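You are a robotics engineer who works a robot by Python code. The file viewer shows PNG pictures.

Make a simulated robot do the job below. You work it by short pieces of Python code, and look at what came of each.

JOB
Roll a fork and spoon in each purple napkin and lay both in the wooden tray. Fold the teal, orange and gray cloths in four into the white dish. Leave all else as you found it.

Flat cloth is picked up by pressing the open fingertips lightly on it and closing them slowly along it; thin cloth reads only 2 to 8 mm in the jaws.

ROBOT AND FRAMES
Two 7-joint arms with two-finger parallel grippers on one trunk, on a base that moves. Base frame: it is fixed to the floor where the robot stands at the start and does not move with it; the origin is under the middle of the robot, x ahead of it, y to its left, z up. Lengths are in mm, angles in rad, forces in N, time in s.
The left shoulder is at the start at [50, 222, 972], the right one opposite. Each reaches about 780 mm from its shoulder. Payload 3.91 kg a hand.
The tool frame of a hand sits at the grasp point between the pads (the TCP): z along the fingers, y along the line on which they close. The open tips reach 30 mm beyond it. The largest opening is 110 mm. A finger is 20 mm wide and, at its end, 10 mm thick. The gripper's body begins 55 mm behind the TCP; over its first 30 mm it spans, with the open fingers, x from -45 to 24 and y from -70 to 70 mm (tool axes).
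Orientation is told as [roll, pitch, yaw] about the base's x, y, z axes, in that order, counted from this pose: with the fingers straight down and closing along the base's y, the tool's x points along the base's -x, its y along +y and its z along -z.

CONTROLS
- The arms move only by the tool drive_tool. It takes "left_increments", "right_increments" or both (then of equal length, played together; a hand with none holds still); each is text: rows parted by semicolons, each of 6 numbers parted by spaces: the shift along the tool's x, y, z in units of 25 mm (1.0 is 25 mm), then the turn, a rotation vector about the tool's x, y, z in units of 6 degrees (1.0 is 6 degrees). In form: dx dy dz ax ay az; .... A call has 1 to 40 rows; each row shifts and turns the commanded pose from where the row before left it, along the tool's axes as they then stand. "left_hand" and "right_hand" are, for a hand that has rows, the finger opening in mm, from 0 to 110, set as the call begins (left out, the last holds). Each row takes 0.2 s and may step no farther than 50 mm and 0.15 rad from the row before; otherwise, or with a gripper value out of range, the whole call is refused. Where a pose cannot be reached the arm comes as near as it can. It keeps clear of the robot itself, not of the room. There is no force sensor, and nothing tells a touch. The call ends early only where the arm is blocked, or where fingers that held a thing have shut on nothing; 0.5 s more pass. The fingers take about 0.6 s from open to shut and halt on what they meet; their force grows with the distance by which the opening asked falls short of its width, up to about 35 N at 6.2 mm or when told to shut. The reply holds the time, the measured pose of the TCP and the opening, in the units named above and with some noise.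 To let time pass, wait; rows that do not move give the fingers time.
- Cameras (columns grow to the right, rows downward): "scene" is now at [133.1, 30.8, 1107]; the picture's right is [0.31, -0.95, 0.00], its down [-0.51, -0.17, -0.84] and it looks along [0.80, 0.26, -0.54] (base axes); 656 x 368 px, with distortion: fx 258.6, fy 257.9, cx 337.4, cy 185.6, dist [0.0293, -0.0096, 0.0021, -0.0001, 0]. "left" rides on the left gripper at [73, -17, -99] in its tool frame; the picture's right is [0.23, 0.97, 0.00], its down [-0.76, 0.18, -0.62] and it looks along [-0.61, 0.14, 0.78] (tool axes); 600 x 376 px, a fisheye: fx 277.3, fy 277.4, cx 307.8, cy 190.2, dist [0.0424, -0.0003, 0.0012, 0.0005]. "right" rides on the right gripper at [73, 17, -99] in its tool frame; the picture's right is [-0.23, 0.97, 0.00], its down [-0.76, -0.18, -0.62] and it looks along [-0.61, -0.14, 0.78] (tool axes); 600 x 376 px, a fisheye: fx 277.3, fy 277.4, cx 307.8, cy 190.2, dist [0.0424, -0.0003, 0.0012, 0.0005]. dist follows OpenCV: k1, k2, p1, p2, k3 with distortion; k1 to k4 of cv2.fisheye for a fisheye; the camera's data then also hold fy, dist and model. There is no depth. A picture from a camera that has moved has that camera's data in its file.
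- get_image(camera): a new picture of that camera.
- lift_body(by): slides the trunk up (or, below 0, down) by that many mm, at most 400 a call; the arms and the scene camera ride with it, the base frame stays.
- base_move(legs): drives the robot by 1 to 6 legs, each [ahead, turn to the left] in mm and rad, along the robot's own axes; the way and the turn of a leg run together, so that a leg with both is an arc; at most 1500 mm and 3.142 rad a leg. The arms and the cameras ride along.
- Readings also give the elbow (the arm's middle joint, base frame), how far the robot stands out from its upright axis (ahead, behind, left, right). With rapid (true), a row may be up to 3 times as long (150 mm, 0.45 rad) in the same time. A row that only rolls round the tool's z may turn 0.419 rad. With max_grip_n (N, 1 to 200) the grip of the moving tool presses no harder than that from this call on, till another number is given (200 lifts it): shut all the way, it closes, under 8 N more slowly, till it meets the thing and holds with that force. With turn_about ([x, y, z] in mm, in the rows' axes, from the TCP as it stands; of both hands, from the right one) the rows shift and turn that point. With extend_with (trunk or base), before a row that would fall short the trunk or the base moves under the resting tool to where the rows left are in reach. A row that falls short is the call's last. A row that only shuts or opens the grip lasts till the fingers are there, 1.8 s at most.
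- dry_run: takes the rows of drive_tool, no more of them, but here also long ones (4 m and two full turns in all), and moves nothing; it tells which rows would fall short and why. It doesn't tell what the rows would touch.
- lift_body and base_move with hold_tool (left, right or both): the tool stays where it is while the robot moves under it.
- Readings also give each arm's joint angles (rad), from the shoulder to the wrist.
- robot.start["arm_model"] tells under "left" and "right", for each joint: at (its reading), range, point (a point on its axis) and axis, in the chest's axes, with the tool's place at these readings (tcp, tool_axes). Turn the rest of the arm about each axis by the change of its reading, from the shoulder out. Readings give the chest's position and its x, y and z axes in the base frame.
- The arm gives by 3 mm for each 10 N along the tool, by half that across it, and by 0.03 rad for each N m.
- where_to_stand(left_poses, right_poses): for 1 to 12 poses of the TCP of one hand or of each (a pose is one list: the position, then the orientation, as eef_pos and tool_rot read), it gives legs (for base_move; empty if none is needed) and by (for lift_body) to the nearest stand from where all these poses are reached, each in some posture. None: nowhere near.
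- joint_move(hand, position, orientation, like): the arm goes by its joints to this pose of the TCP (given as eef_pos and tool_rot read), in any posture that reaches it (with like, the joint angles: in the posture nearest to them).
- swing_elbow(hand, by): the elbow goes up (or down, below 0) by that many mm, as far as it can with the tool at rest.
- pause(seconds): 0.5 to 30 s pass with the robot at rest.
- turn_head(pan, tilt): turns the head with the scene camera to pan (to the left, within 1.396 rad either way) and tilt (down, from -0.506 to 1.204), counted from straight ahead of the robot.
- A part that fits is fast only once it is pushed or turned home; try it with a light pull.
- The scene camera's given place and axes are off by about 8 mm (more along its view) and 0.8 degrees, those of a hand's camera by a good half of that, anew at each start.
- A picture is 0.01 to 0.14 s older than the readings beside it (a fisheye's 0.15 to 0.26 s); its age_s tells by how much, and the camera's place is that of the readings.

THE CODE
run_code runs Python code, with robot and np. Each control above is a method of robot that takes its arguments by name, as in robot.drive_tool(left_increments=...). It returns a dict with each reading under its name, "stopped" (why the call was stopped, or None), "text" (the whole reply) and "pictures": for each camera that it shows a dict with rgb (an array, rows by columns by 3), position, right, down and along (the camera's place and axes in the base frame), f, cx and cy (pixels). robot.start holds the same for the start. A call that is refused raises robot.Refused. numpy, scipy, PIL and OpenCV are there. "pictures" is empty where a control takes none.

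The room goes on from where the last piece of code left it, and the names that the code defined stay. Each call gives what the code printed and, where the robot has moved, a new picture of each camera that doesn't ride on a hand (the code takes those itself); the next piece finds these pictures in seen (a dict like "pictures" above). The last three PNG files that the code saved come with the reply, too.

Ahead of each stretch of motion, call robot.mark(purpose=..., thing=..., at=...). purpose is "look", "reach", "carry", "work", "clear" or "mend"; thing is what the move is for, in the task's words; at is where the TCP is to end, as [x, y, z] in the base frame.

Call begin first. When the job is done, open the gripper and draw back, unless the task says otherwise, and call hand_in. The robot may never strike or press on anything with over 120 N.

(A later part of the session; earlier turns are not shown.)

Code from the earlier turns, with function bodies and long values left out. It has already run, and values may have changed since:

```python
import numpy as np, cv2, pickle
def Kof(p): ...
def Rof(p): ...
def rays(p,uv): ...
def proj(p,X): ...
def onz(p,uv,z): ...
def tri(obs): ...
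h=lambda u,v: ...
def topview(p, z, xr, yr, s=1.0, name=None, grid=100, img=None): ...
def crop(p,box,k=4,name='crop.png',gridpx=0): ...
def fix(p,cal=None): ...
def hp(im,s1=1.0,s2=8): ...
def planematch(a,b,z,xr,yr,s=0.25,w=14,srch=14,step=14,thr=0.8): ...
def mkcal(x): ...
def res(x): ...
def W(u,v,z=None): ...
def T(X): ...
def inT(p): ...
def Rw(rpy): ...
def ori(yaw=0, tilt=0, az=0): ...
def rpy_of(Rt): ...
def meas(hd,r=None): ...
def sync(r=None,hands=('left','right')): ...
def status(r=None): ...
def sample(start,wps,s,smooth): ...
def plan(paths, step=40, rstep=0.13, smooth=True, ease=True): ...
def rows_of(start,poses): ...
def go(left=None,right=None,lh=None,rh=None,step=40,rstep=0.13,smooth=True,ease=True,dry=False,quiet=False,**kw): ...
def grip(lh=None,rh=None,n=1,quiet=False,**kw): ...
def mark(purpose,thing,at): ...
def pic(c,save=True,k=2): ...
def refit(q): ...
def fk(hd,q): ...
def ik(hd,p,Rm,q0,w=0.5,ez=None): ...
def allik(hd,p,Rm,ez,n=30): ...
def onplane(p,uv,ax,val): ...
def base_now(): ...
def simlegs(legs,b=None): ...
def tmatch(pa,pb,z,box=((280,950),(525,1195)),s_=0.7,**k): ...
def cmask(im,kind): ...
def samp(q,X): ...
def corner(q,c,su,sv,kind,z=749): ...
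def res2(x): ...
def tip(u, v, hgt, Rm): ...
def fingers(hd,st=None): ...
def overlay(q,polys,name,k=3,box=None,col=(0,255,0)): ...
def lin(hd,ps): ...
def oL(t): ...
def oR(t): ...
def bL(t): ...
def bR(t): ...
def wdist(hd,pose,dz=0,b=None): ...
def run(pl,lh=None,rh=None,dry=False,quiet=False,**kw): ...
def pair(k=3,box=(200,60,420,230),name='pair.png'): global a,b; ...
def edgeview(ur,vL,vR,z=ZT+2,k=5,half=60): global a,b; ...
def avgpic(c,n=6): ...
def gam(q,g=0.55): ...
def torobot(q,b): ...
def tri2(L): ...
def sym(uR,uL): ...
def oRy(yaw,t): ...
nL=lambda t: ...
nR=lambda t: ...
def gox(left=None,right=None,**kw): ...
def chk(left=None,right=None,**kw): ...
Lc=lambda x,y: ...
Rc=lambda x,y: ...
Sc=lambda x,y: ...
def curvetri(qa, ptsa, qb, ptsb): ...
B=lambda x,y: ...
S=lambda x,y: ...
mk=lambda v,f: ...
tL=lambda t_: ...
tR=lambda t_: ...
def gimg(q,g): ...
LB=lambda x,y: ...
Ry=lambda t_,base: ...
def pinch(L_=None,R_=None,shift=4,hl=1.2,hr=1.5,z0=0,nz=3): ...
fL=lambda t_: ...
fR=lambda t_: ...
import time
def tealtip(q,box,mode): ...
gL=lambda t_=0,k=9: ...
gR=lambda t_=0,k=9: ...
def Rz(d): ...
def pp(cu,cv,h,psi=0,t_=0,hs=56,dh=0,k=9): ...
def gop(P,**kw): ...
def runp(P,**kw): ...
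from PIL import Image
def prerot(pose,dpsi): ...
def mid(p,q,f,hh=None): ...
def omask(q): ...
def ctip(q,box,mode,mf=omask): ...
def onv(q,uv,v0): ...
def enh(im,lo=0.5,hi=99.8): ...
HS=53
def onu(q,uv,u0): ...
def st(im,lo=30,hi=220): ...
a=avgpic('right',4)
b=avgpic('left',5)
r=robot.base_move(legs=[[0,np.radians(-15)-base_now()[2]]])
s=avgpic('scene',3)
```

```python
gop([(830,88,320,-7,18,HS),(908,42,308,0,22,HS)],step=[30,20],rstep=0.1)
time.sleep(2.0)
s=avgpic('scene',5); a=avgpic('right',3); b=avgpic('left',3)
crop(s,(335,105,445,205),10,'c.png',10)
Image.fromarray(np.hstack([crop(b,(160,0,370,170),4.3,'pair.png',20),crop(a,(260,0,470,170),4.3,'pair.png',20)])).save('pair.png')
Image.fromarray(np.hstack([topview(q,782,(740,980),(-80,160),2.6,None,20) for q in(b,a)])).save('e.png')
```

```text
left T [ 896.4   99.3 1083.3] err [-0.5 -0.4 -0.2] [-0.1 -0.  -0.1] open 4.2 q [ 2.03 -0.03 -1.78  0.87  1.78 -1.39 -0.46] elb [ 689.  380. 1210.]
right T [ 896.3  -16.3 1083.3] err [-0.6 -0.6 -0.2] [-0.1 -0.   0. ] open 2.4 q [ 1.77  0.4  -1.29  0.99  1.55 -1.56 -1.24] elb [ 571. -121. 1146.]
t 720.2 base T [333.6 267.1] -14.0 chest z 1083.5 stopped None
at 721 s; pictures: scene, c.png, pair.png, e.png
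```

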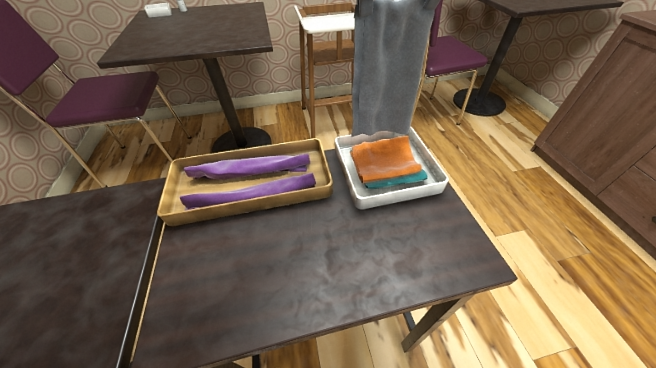

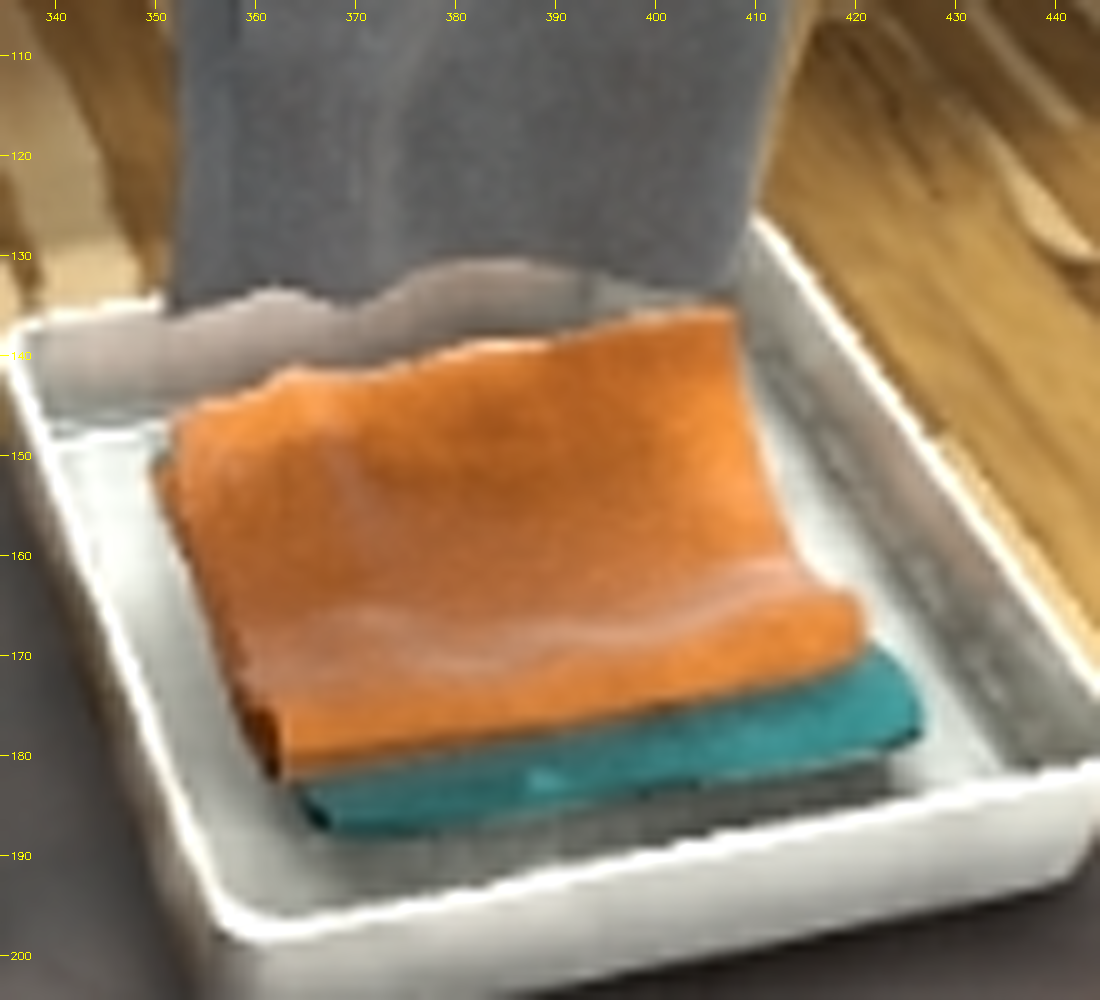

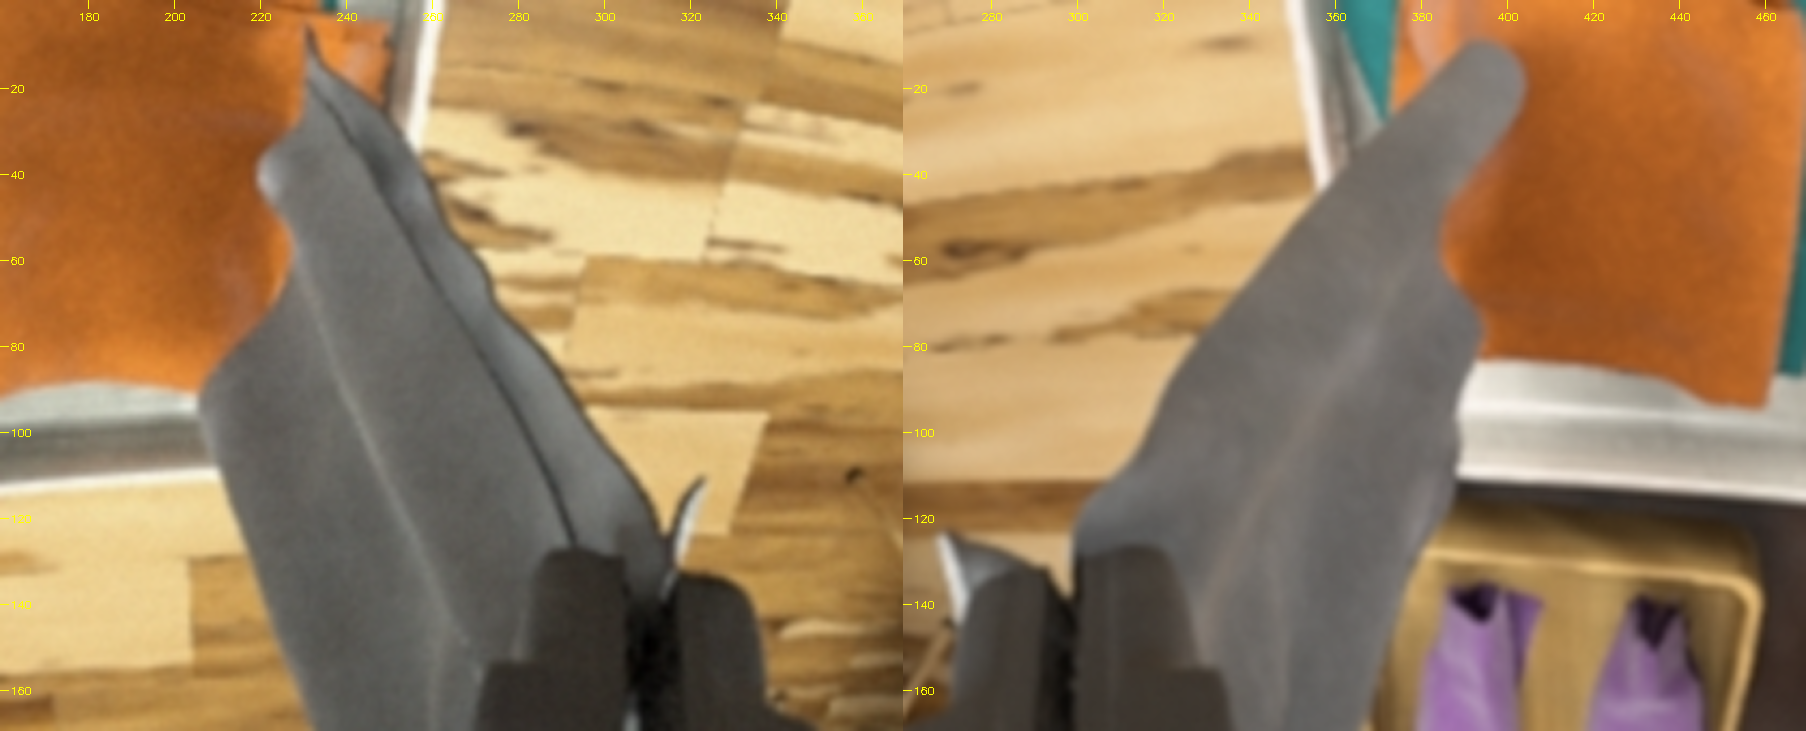

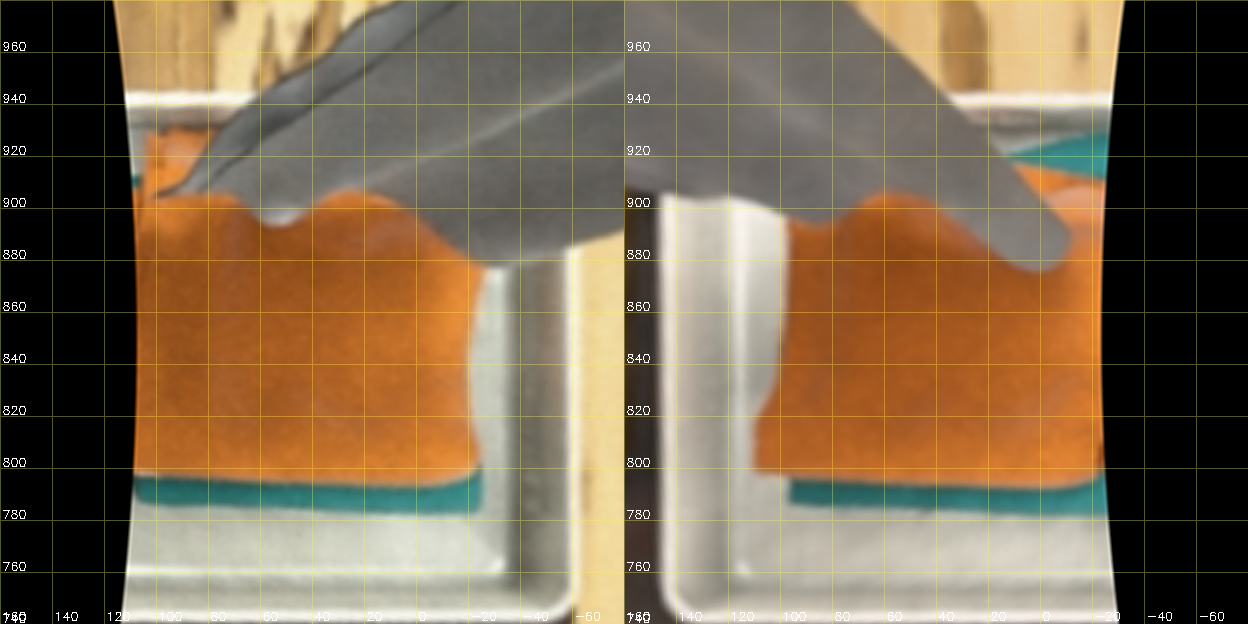

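```python
print('left corner',tri([(s,(351.3,136.5)),(b,(231,6))]))
print('bump',tri([(s,(369,135.3)),(b,(219.5,41)),(a,(394,77))]))
print('valley',tri([(b,(227.5,58)),(a,(385,55))]))
print('fold loop',tri([(b,(206,93)),(a,(404,19))]),tri([(s,(404,133.5)),(a,(401,13))]))
print('orange fold left',tri([(s,(362.5,176)),(a,(459,94))]))
print('orange ridge right',tri([(s,(407.5,135.7)),(b,(205,93))]))
```

```text
left corner (array([899.5, 108.1, 815.5]), [0.4, 0.4])
bump (array([889.3,  67.5, 819.9]), [2.9, 2.9, 0.1])
valley (array([900.7,  39.4, 814.2]), [0.9, 0.9])
fold loop (array([874. ,  -8.8, 819.8]), [1.0, 1.0]) (array([878.3, -12.4, 814.7]), [2.9, 2.9])
orange fold left (array([801.2, 108.8, 785. ]), [2.0, 2.0])
orange ridge right (array([874. , -15.2, 811.9]), [1.7, 1.7])
at 721 s; pictures: none, as the robot has not moved
```

```python
mark('work','gray cloth: second fold into the white dish',tip(862,96,45,gL())[0])
gop([(924,42,294,0,24,HS),(928,42,281,0,24,HS),(920,42,270,0,23,HS),(901,42,261,0,22,HS),(879,42,246,0,21,HS),(835,42,203,0,18,HS),(774,42,138,0,12,HS)],step=[9,7,8,11,14,22,24],rstep=0.1)
s=avgpic('scene',3); a=avgpic('right',2); b=avgpic('left',2)
Image.fromarray(np.hstack([b['rgb'],a['rgb']])).resize((1800,564),Image.BICUBIC).save('pair.png')
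Image.fromarray(np.hstack([topview(q,785,(720,980),(-90,170),2.6,None,20) for q in(b,a)])).save('e.png')
```

```text
left T [767.5  99.6 914.6] err [-0.3 -0.1 -0.4] [ 0.1  0.2 -0.1] open 4.2 q [ 1.91  0.07 -1.92  1.52  1.71 -1.13  0.07] elb [ 712.  407. 1174.]
right T [767.5 -15.9 914.8] err [-0.4 -0.2 -0.2] [0.  0.1 0. ] open 2.4 q [ 1.49  0.81 -1.41  1.73  1.53 -1.42 -0.92] elb [ 492. -208. 1068.]
t 725.3 base T [333.6 267.1] -14.0 chest z 1082.7 stopped None
at 725 s; pictures: scene, pair.png, e.png
```

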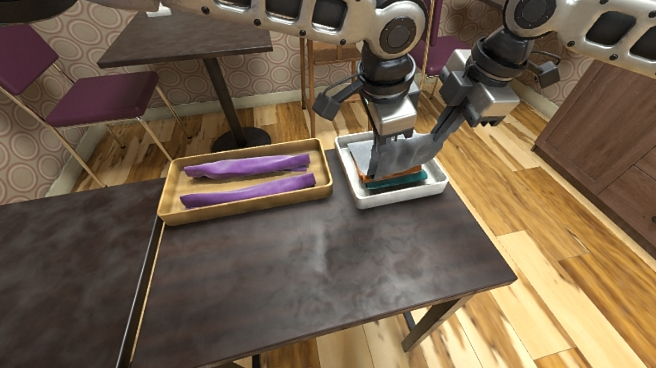

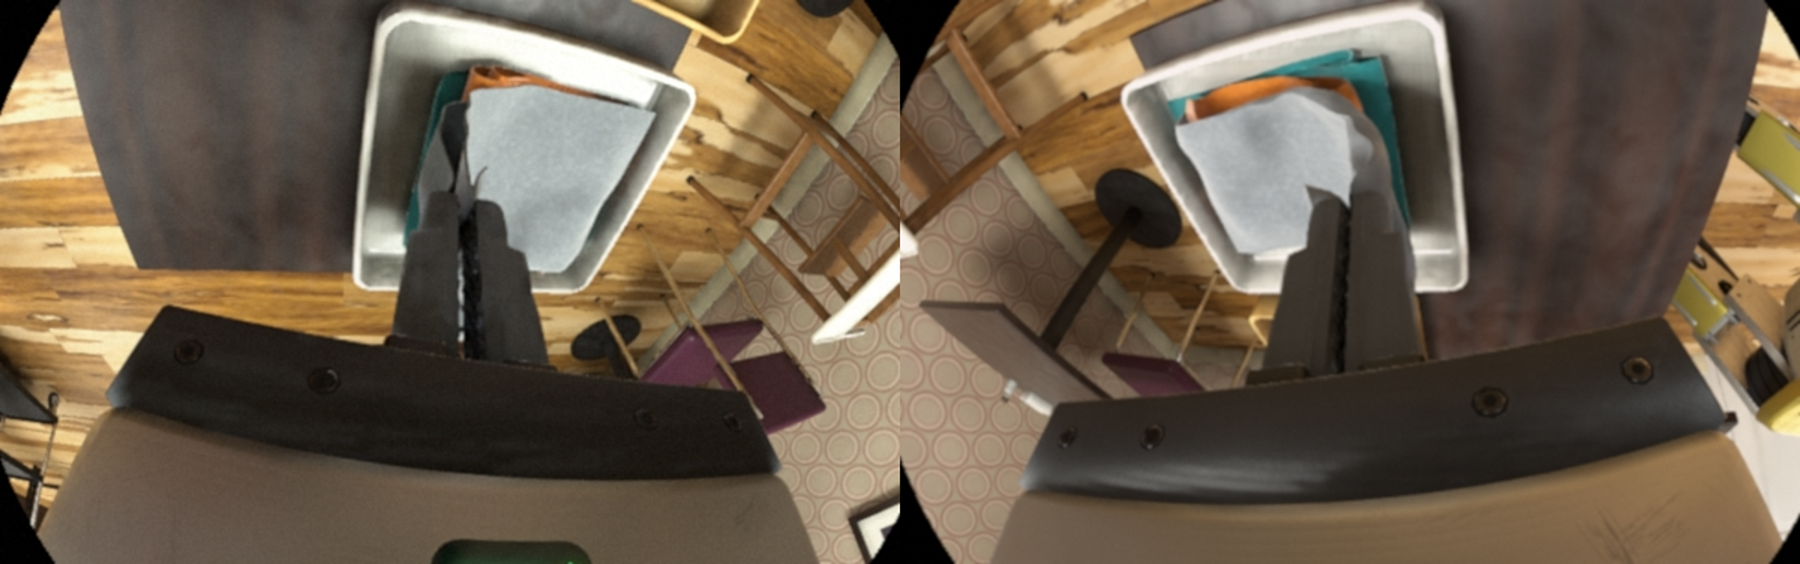

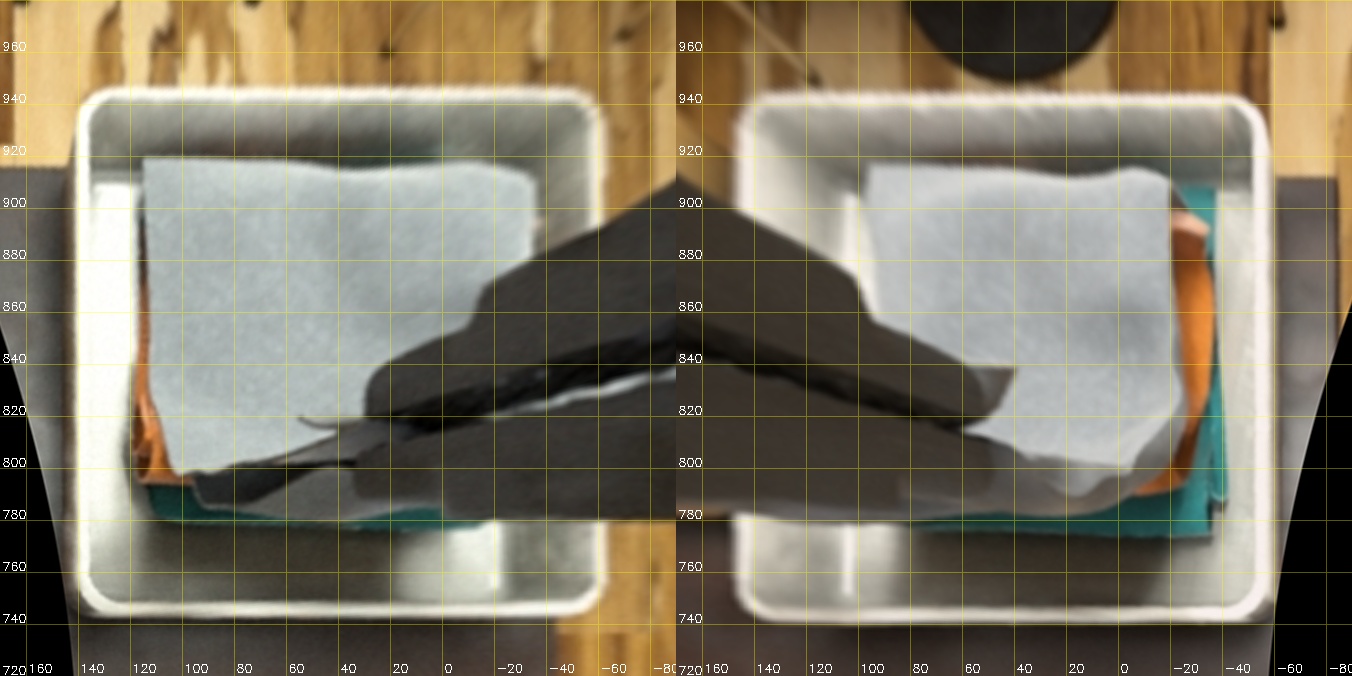

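```python
gop([(795,43,127,0,10,HS),(838,44,102,0,7,HS),(866,45,74,0,6,HS)],step=[18,22,18],rstep=0.1)
s=avgpic('scene',3); a=avgpic('right',2); b=avgpic('left',2)
crop(s,(325,105,455,215),7,'c.png')
pair(2,(100,0,500,300))
Image.fromarray(np.hstack([topview(q,786,(740,960),(-70,150),3,None,20) for q in(b,a)])).save('e.png')
```

```text
left T [862.6 102.5 851.6] err [-0.3 -0.2  0.1] [ 0.1 -0.1 -0.2] open 4.2 q [ 1.65  0.01 -1.9   1.    1.77 -1.16 -0.38] elb [ 721.  387. 1100.]
right T [862.5 -13.1 851.7] err [-0.4 -0.4  0.2] [ 0.2 -0.2  0.2] open 2.4 q [ 1.43  0.45 -1.46  1.08  1.54 -1.39 -1.21] elb [ 568. -133. 1046.]
t 727.2 base T [333.6 267.1] -14.0 chest z 1083.6 stopped None
at 727 s; pictures: scene, c.png, pair.png, e.png
```

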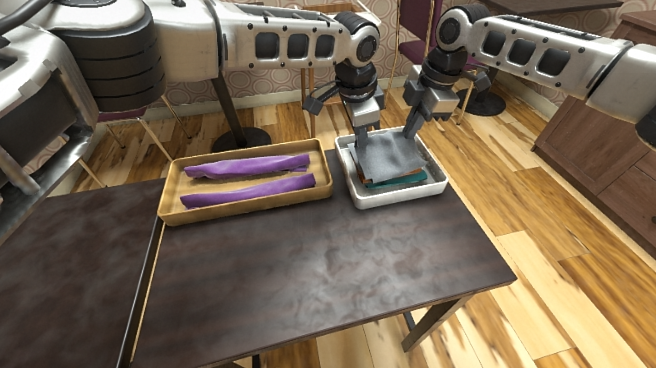

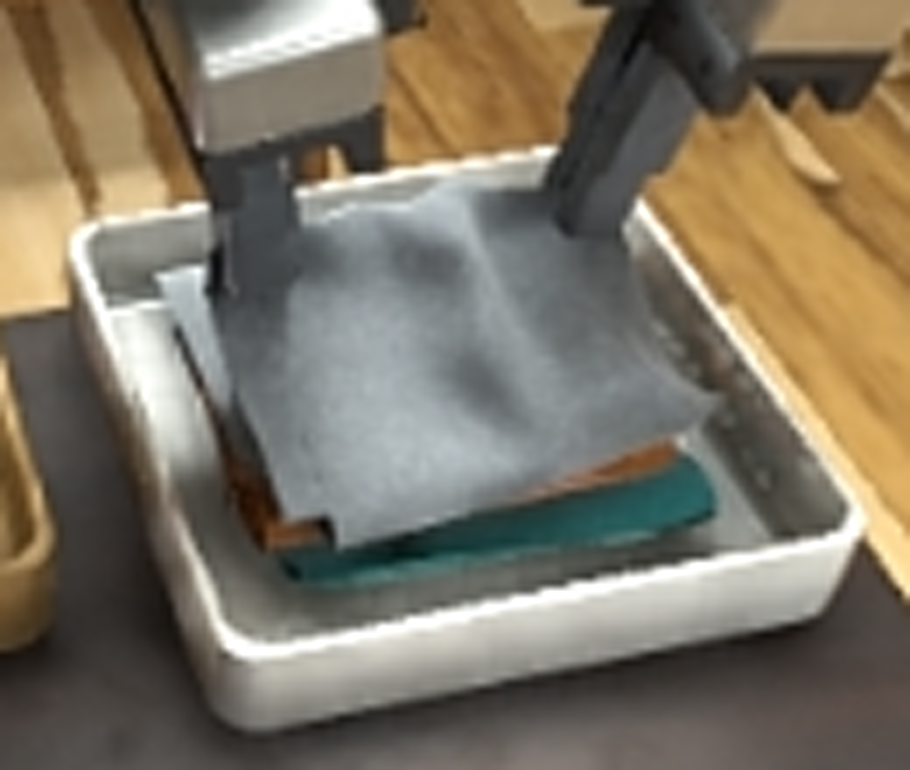

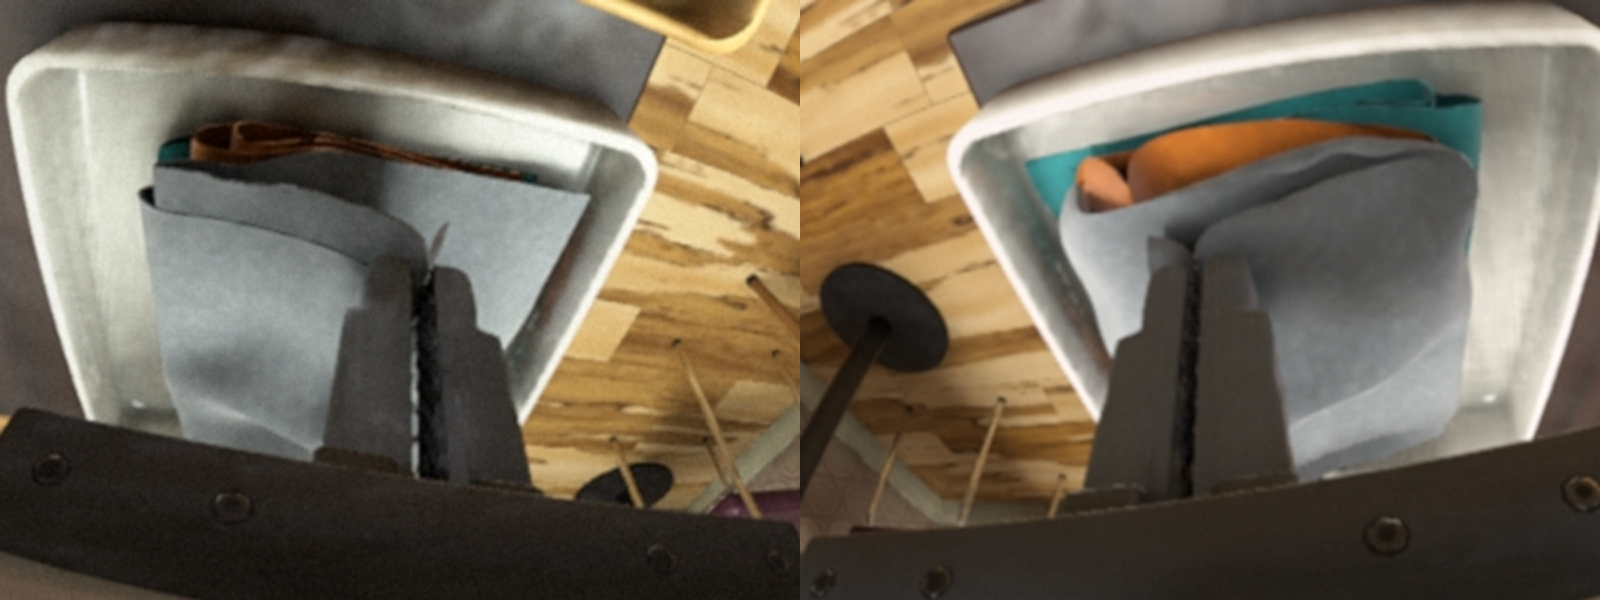

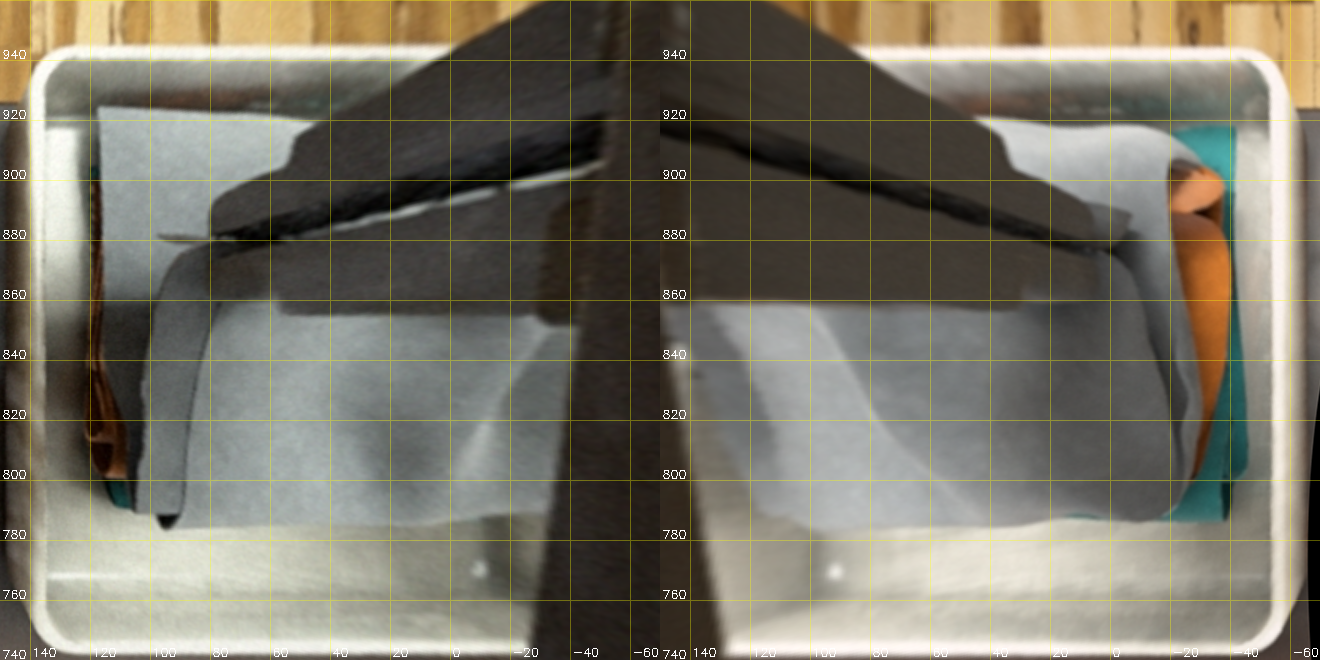

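```python
gox(left=[tip(880,100,54,gL(20)),tip(876,100.5,44,gL(14)),tip(871,101,37,gL(4))],right=[tip(879,-8,63,gR(22)),tip(875,-8,53,gR(18)),tip(870,-8,46,gR(12))],step=[10,6,5],rstep=0.09)
a=avgpic('right',3); b=avgpic('left',4)
Image.fromarray(st(np.hstack([crop(b,(200,50,420,240),4,'pair.png',20),crop(a,(200,50,420,240),4,'pair.png',20)]),10,220)).save('pair.png')
```

```text
left T [869.7 106.  815.6] err [0.8 0.3 1. ] [-0.1 -0.1 -0.1] open 4.2 q [ 1.57 -0.01 -1.92  0.9   1.8  -1.12 -0.45] elb [ 719.  379. 1077.]
right T [864.1 -13.1 823.5] err [ 0.3 -0.5  0.5] [ 0.  -0.1  0.1] open 2.4 q [ 1.36  0.5  -1.47  1.18  1.47 -1.25 -1.17] elb [ 556. -145. 1030.]
t 729.9 base T [333.6 267.1] -14.0 chest z 1083.7 stopped None
at 730 s; pictures: scene, pair.png
```

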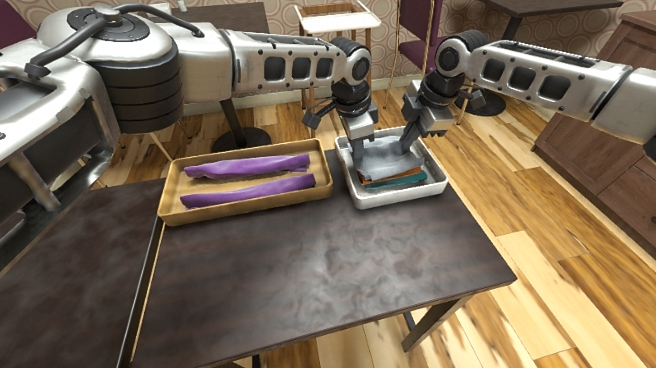

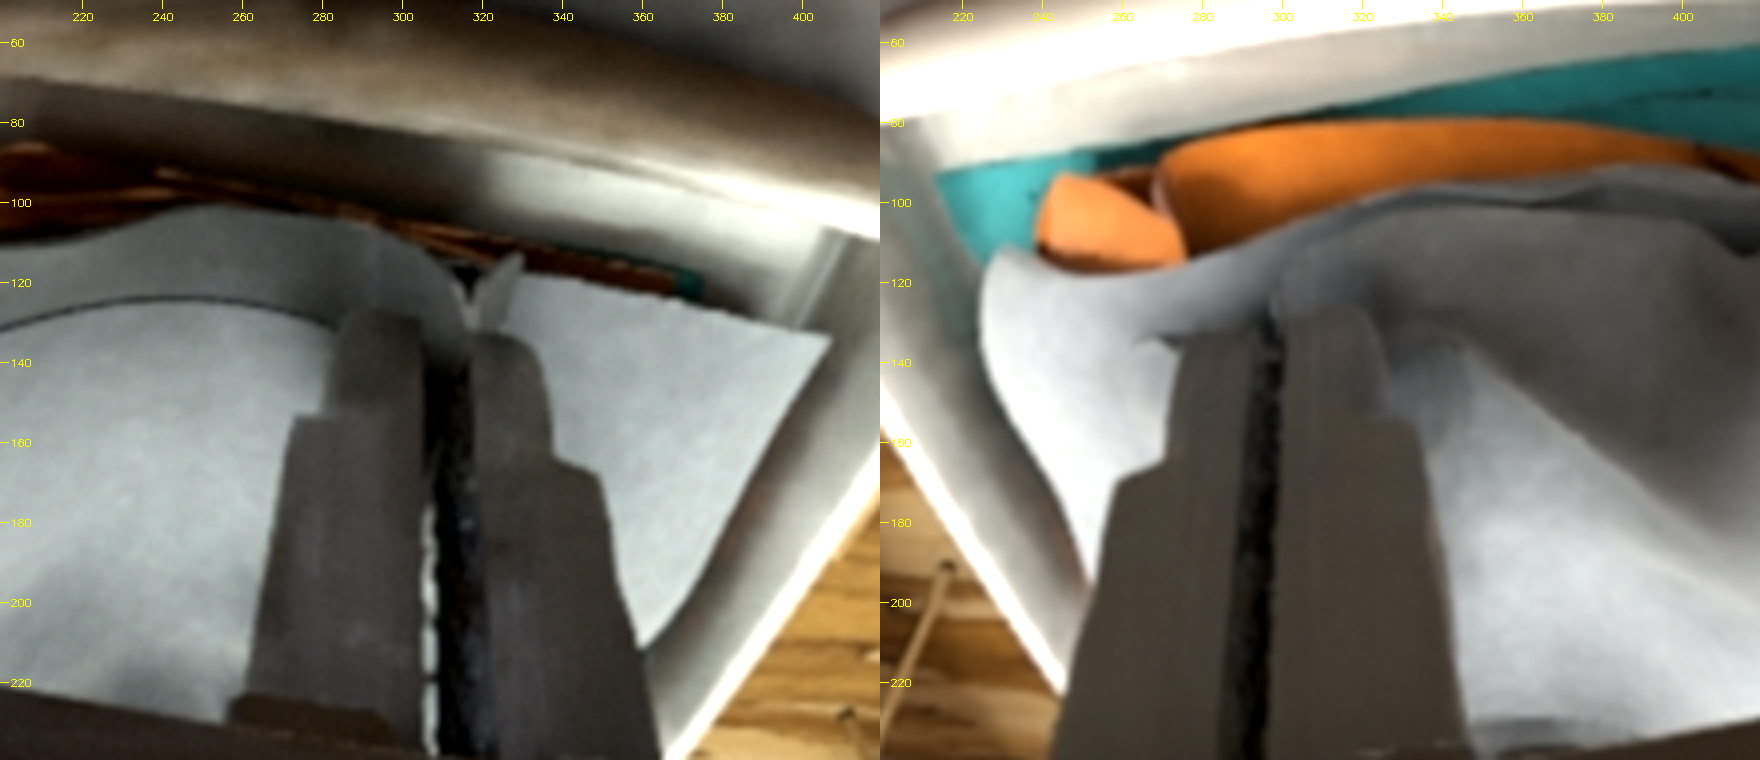

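```python
b0=b
gox(left=[tip(869,101,32,gL(4)),tip(867,101,28,gL(2))],step=4,quiet=True)
status()
b=avgpic('left',4)
Image.fromarray(st(crop(b,(200,50,440,240),4,'pair.png',20),10,220)).save('pair.png')
```

```text
left T [866.3 106.4 806.2] err [0.3 0.7 0.6] [-0.2  0.   0. ] open 4.2 q [ 1.54 -0.02 -1.91  0.87  1.82 -1.14 -0.48] elb [ 718.  377. 1068.]
right T [864.1 -13.  823.4] err [ 0.2 -0.3  0.4] [0.  0.1 0.1] open 2.4 q [ 1.36  0.5  -1.47  1.18  1.47 -1.25 -1.17] elb [ 556. -145. 1030.]
t 731.2 base T [333.6 267.1] -14.0 chest z 1083.7 stopped None
at 731 s; pictures: scene, pair.png
```

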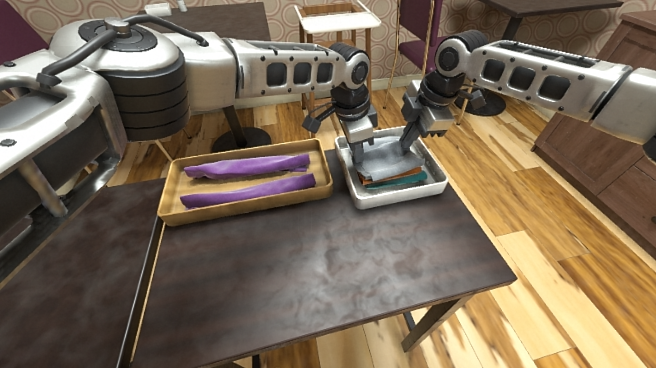

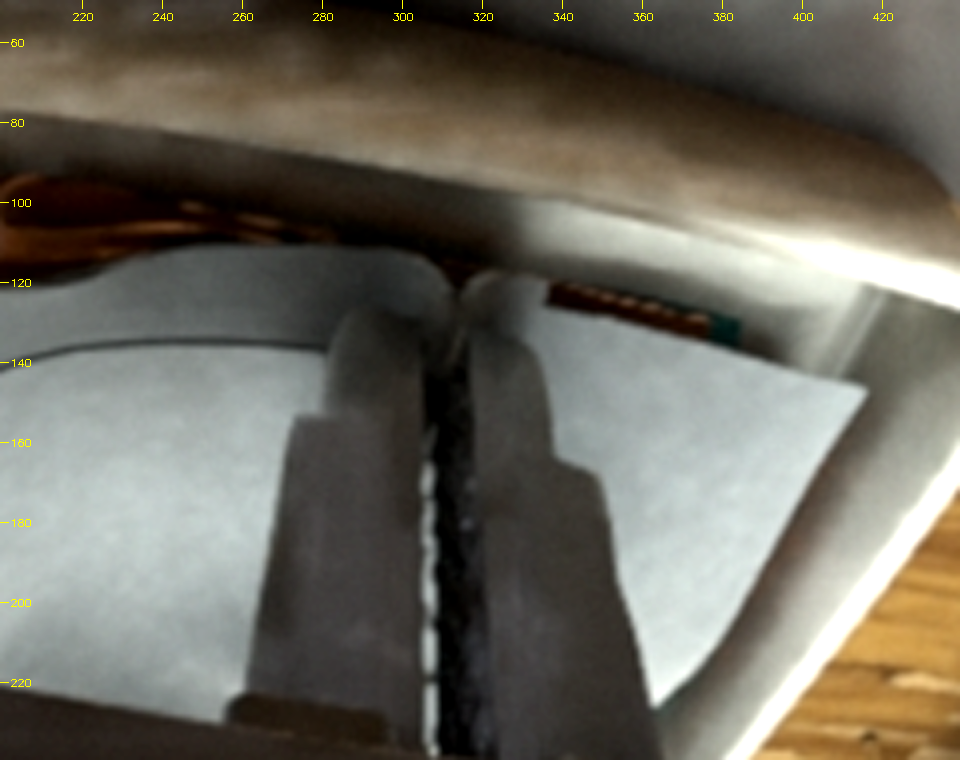

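```python
mark('clear','gray cloth',tip(880,110,110,gL())[0])
def st_(dl,hl,hr,o):
    run({'left':[tip(867+d,101,hl,gL(2)) for d in dl],'right':[tip(870+d,-8,hr,gR(12)) for d in dl]},lh=o,rh=o,quiet=True)
run({'left':[tip(867,101,26,gL(2))],'right':[tip(870,-8,44.5,gR(12))]},quiet=True)
st_((5,7),25.5,45,18)
st_((12,14),25.5,45,31)
st_((18,20),25.5,45,43)
a=avgpic('right',3); b=avgpic('left',4)
Image.fromarray(st(np.hstack([crop(b,(200,50,420,240),4,'pair.png',20),crop(a,(200,50,420,240),4,'pair.png',20)]),10,220)).save('pair.png')
```

```text
right err [ 0.6 -1.2  0.1]
at 735 s; pictures: scene, pair.png
```

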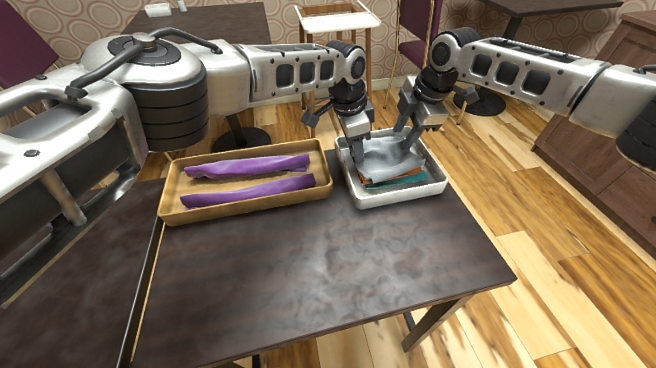

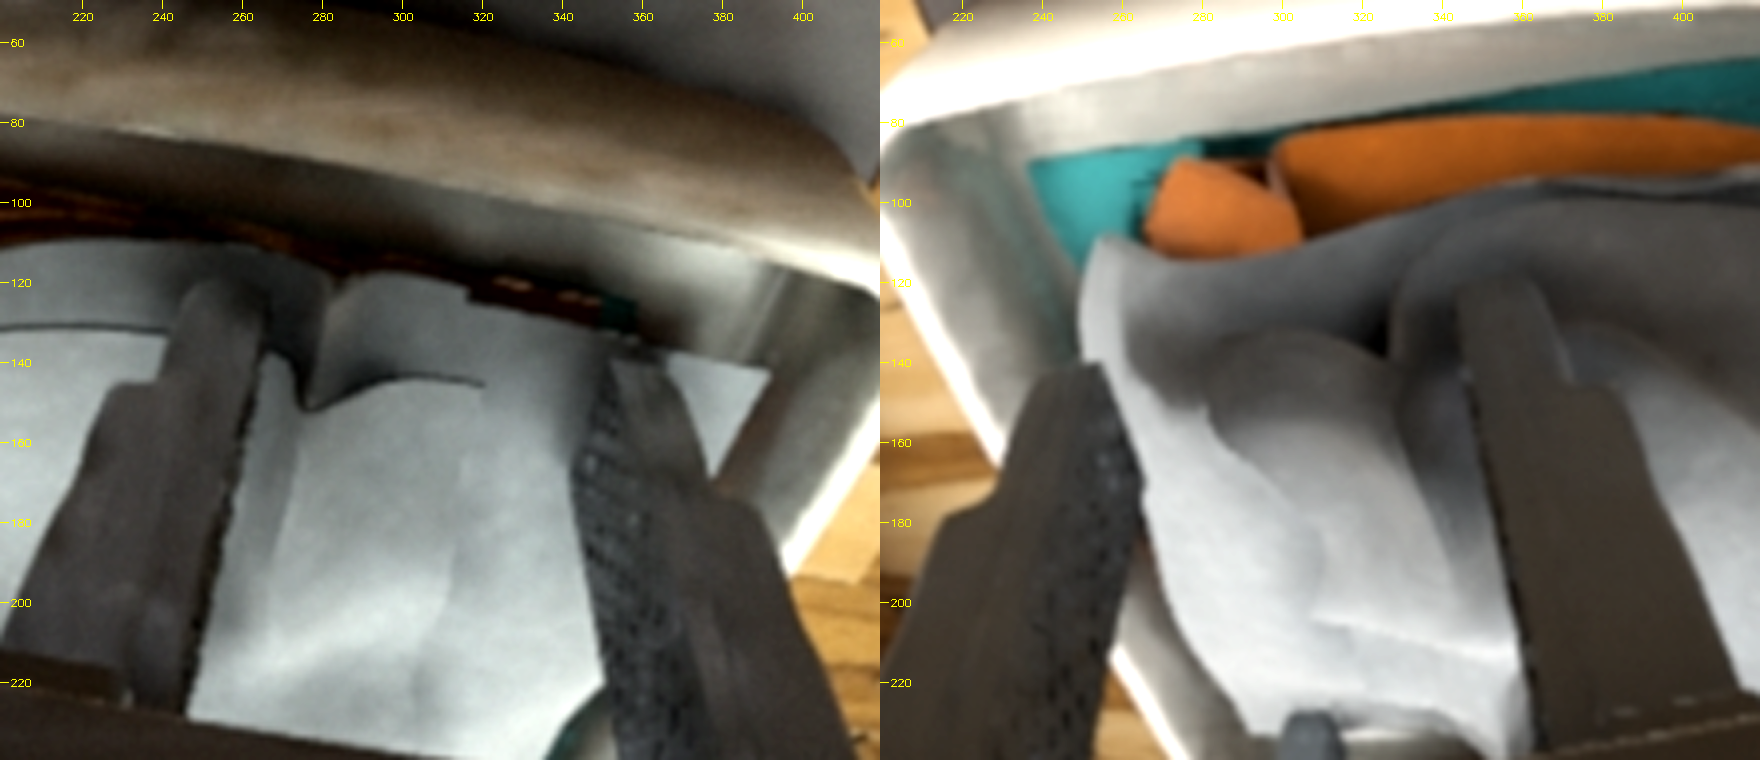

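```python
mark('mend','gray cloth: draw the hem flat',tip(886,101,23,gL(2))[0])
run({'left':[tip(887,101,30,gL(2)),tip(886,101,34,gL(2))],'right':[tip(890,-8,50,gR(12)),tip(889,-8,54,gR(12))]},quiet=True)
run({'left':[tip(879,100,35,gL(2)),tip(874,99,33,gL(1)),tip(874,99,27,gL(0)),tip(874,99,22.5,gL(0))],'right':[tip(882,-6,55,gR(12)),tip(877,-4,53,gR(12)),tip(877,-3,45,gR(12)),tip(877,-3,38,gR(12))]},lh=24,rh=24,quiet=True)
status()
a=avgpic('right',3); b=avgpic('left',4)
Image.fromarray(st(np.hstack([crop(b,(200,50,420,240),4,'pair.png',20),crop(a,(200,50,420,240),4,'pair.png',20)]),10,220)).save('pair.png')
```

```text
right err [ 0.8 -1.1  0.8]
left T [873.2 103.5 800.6] err [-0.8 -0.2  0.5] [-0.1  0.3  0.1] open 24.2 q [ 1.49 -0.07 -1.87  0.72  1.83 -1.19 -0.57] elb [ 712.  363. 1055.]
right T [870.7  -7.6 815.2] err [-0.2  0.1  0.2] [ 0.  -0.1  0. ] open 24.3 q [ 1.35  0.46 -1.46  1.13  1.45 -1.24 -1.18] elb [ 561. -135. 1025.]
t 736.5 base T [333.6 267.1] -14.0 chest z 1083.7 stopped None
at 737 s; pictures: scene, pair.png
```

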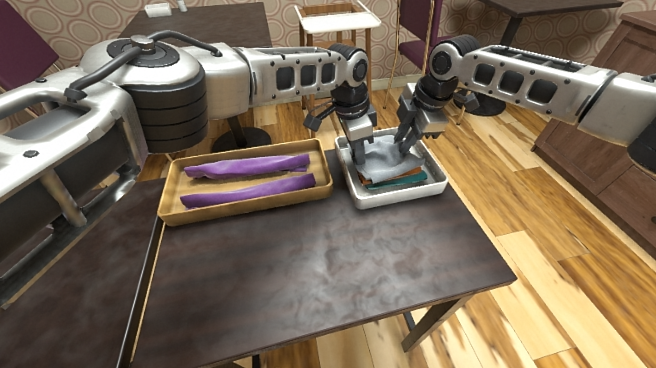

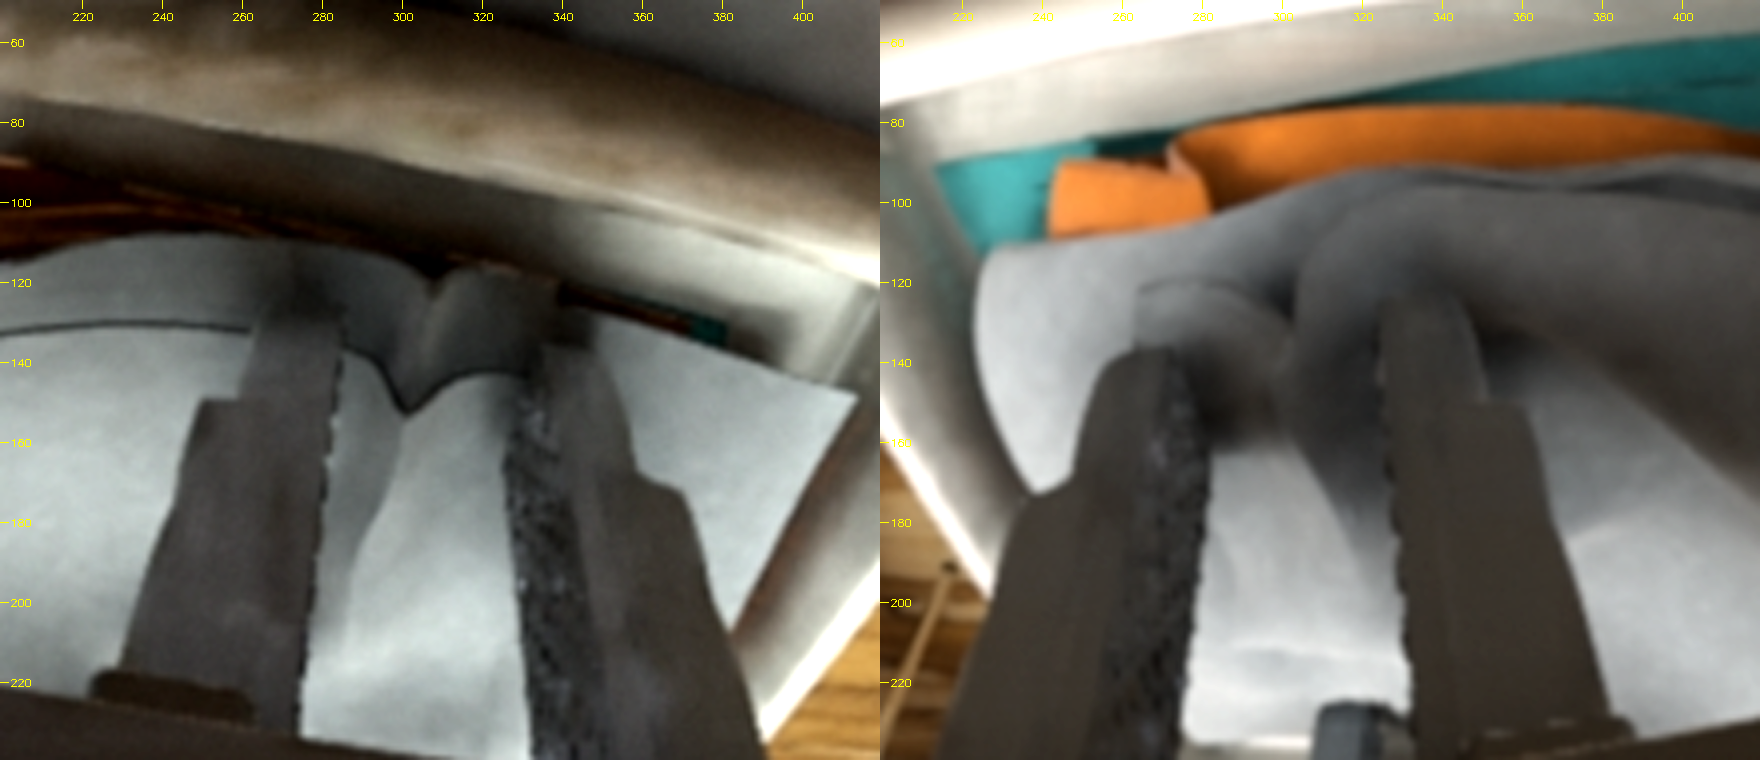

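```python
run({'left':[tip(874,99,20.5,gL(0))],'right':[tip(877,-3,33,gR(8))]},quiet=True)
status()
for dl,o in (((4,5),35),((9,11),46)):
    run({'left':[tip(874+d,99,20.5,gL(0)) for d in dl],'right':[tip(877+d,-3,33,gR(8)) for d in dl]},lh=o,rh=o,quiet=True)
a=avgpic('right',3); b=avgpic('left',4)
Image.fromarray(st(np.hstack([crop(b,(200,50,420,240),4,'pair.png',20),crop(a,(200,50,420,240),4,'pair.png',20)]),10,220)).save('pair.png')
```

```text
left T [873.4 103.6 799.1] err [-0.6 -0.1  1. ] [-0.1  0.2  0.1] open 24.2 q [ 1.49 -0.07 -1.87  0.72  1.83 -1.19 -0.57] elb [ 711.  362. 1054.]
right T [873.   -8.2 810.9] err [ 0.1 -0.6  0.6] [ 0.3 -0.1  0.1] open 24.3 q [ 1.35  0.41 -1.46  1.01  1.49 -1.3  -1.24] elb [ 571. -122. 1024.]
t 737.2 base T [333.6 267.1] -14.0 chest z 1083.7 stopped None
at 739 s; pictures: scene, pair.png
```

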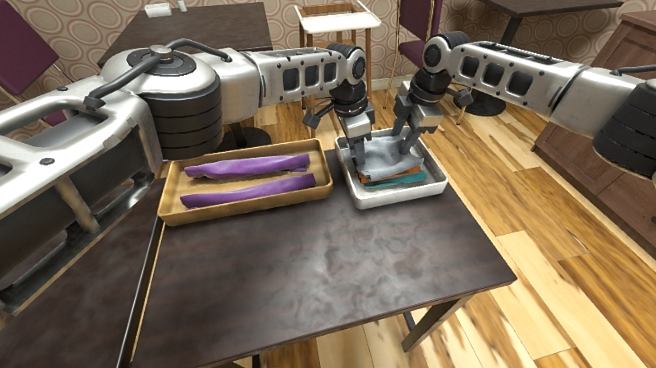

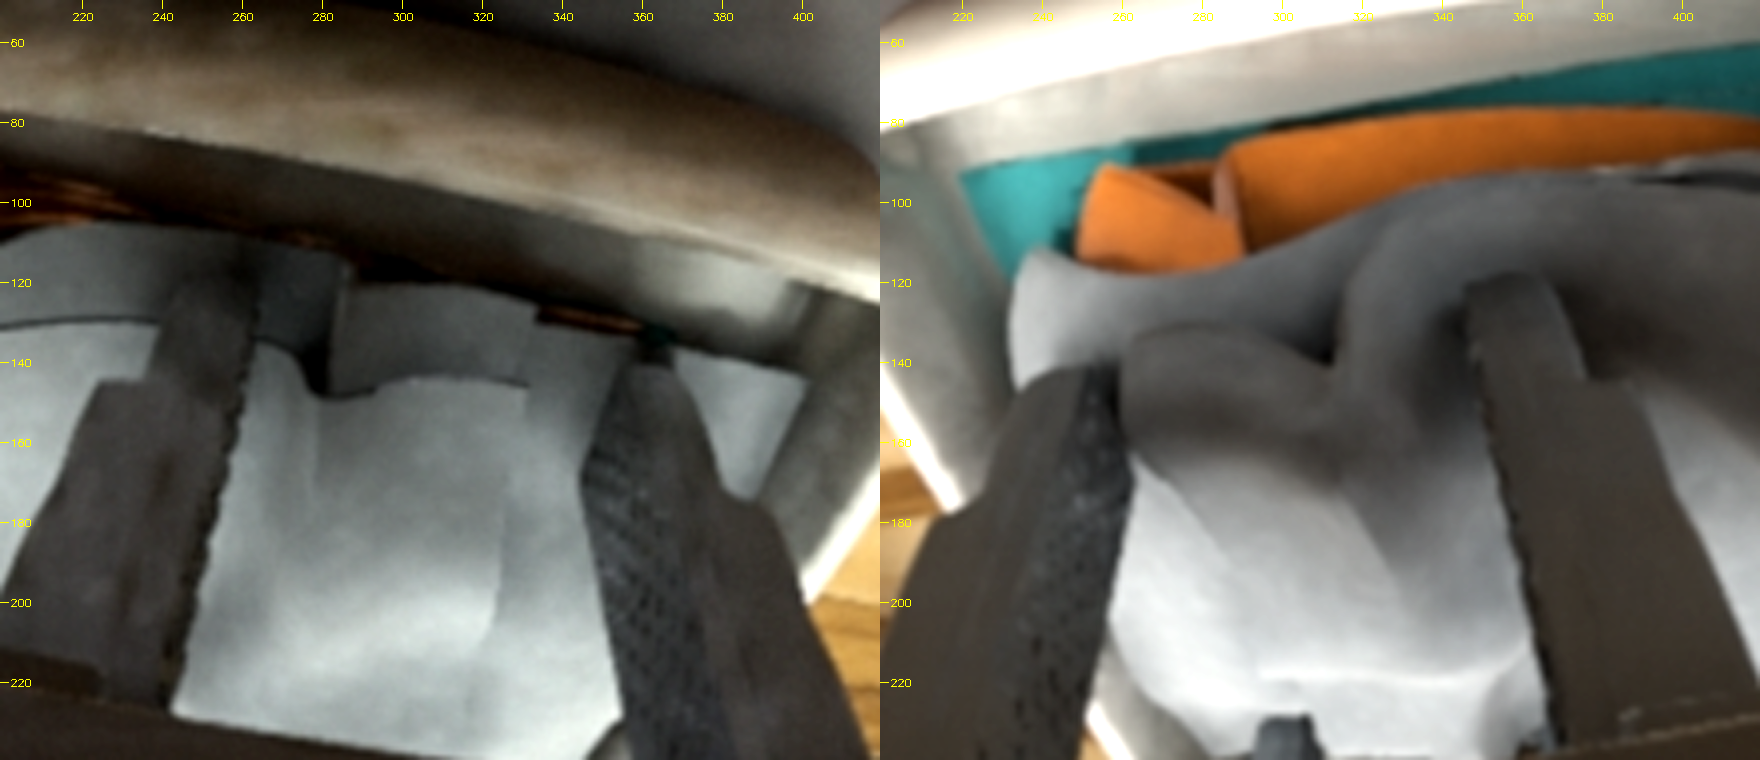

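```python
mark('clear','gray cloth',tip(870,115,100,gL())[0])
gox(left=[tip(884,100,45,gL(0)),tip(868,116,100,gL(2))],right=[tip(887,-4,58,gR(8)),tip(868,-26,105,gR(4))],step=[12,24],quiet=True)
a=avgpic('right',4); b=avgpic('left',5); s=avgpic('scene',5)
Image.fromarray(st(np.hstack([crop(b,(160,40,400,250),3.8,'pair.png',20),crop(a,(220,40,460,250),3.8,'pair.png',20)]),10,230)).save('pair.png')
crop(s,(330,110,455,215),8,'c.png',10)
Image.fromarray(np.hstack([topview(q,783,(740,960),(-70,150),3,None,20) for q in(b,a)])).save('e.png')
```

```text
at 741 s; pictures: scene, pair.png, c.png, e.png
```

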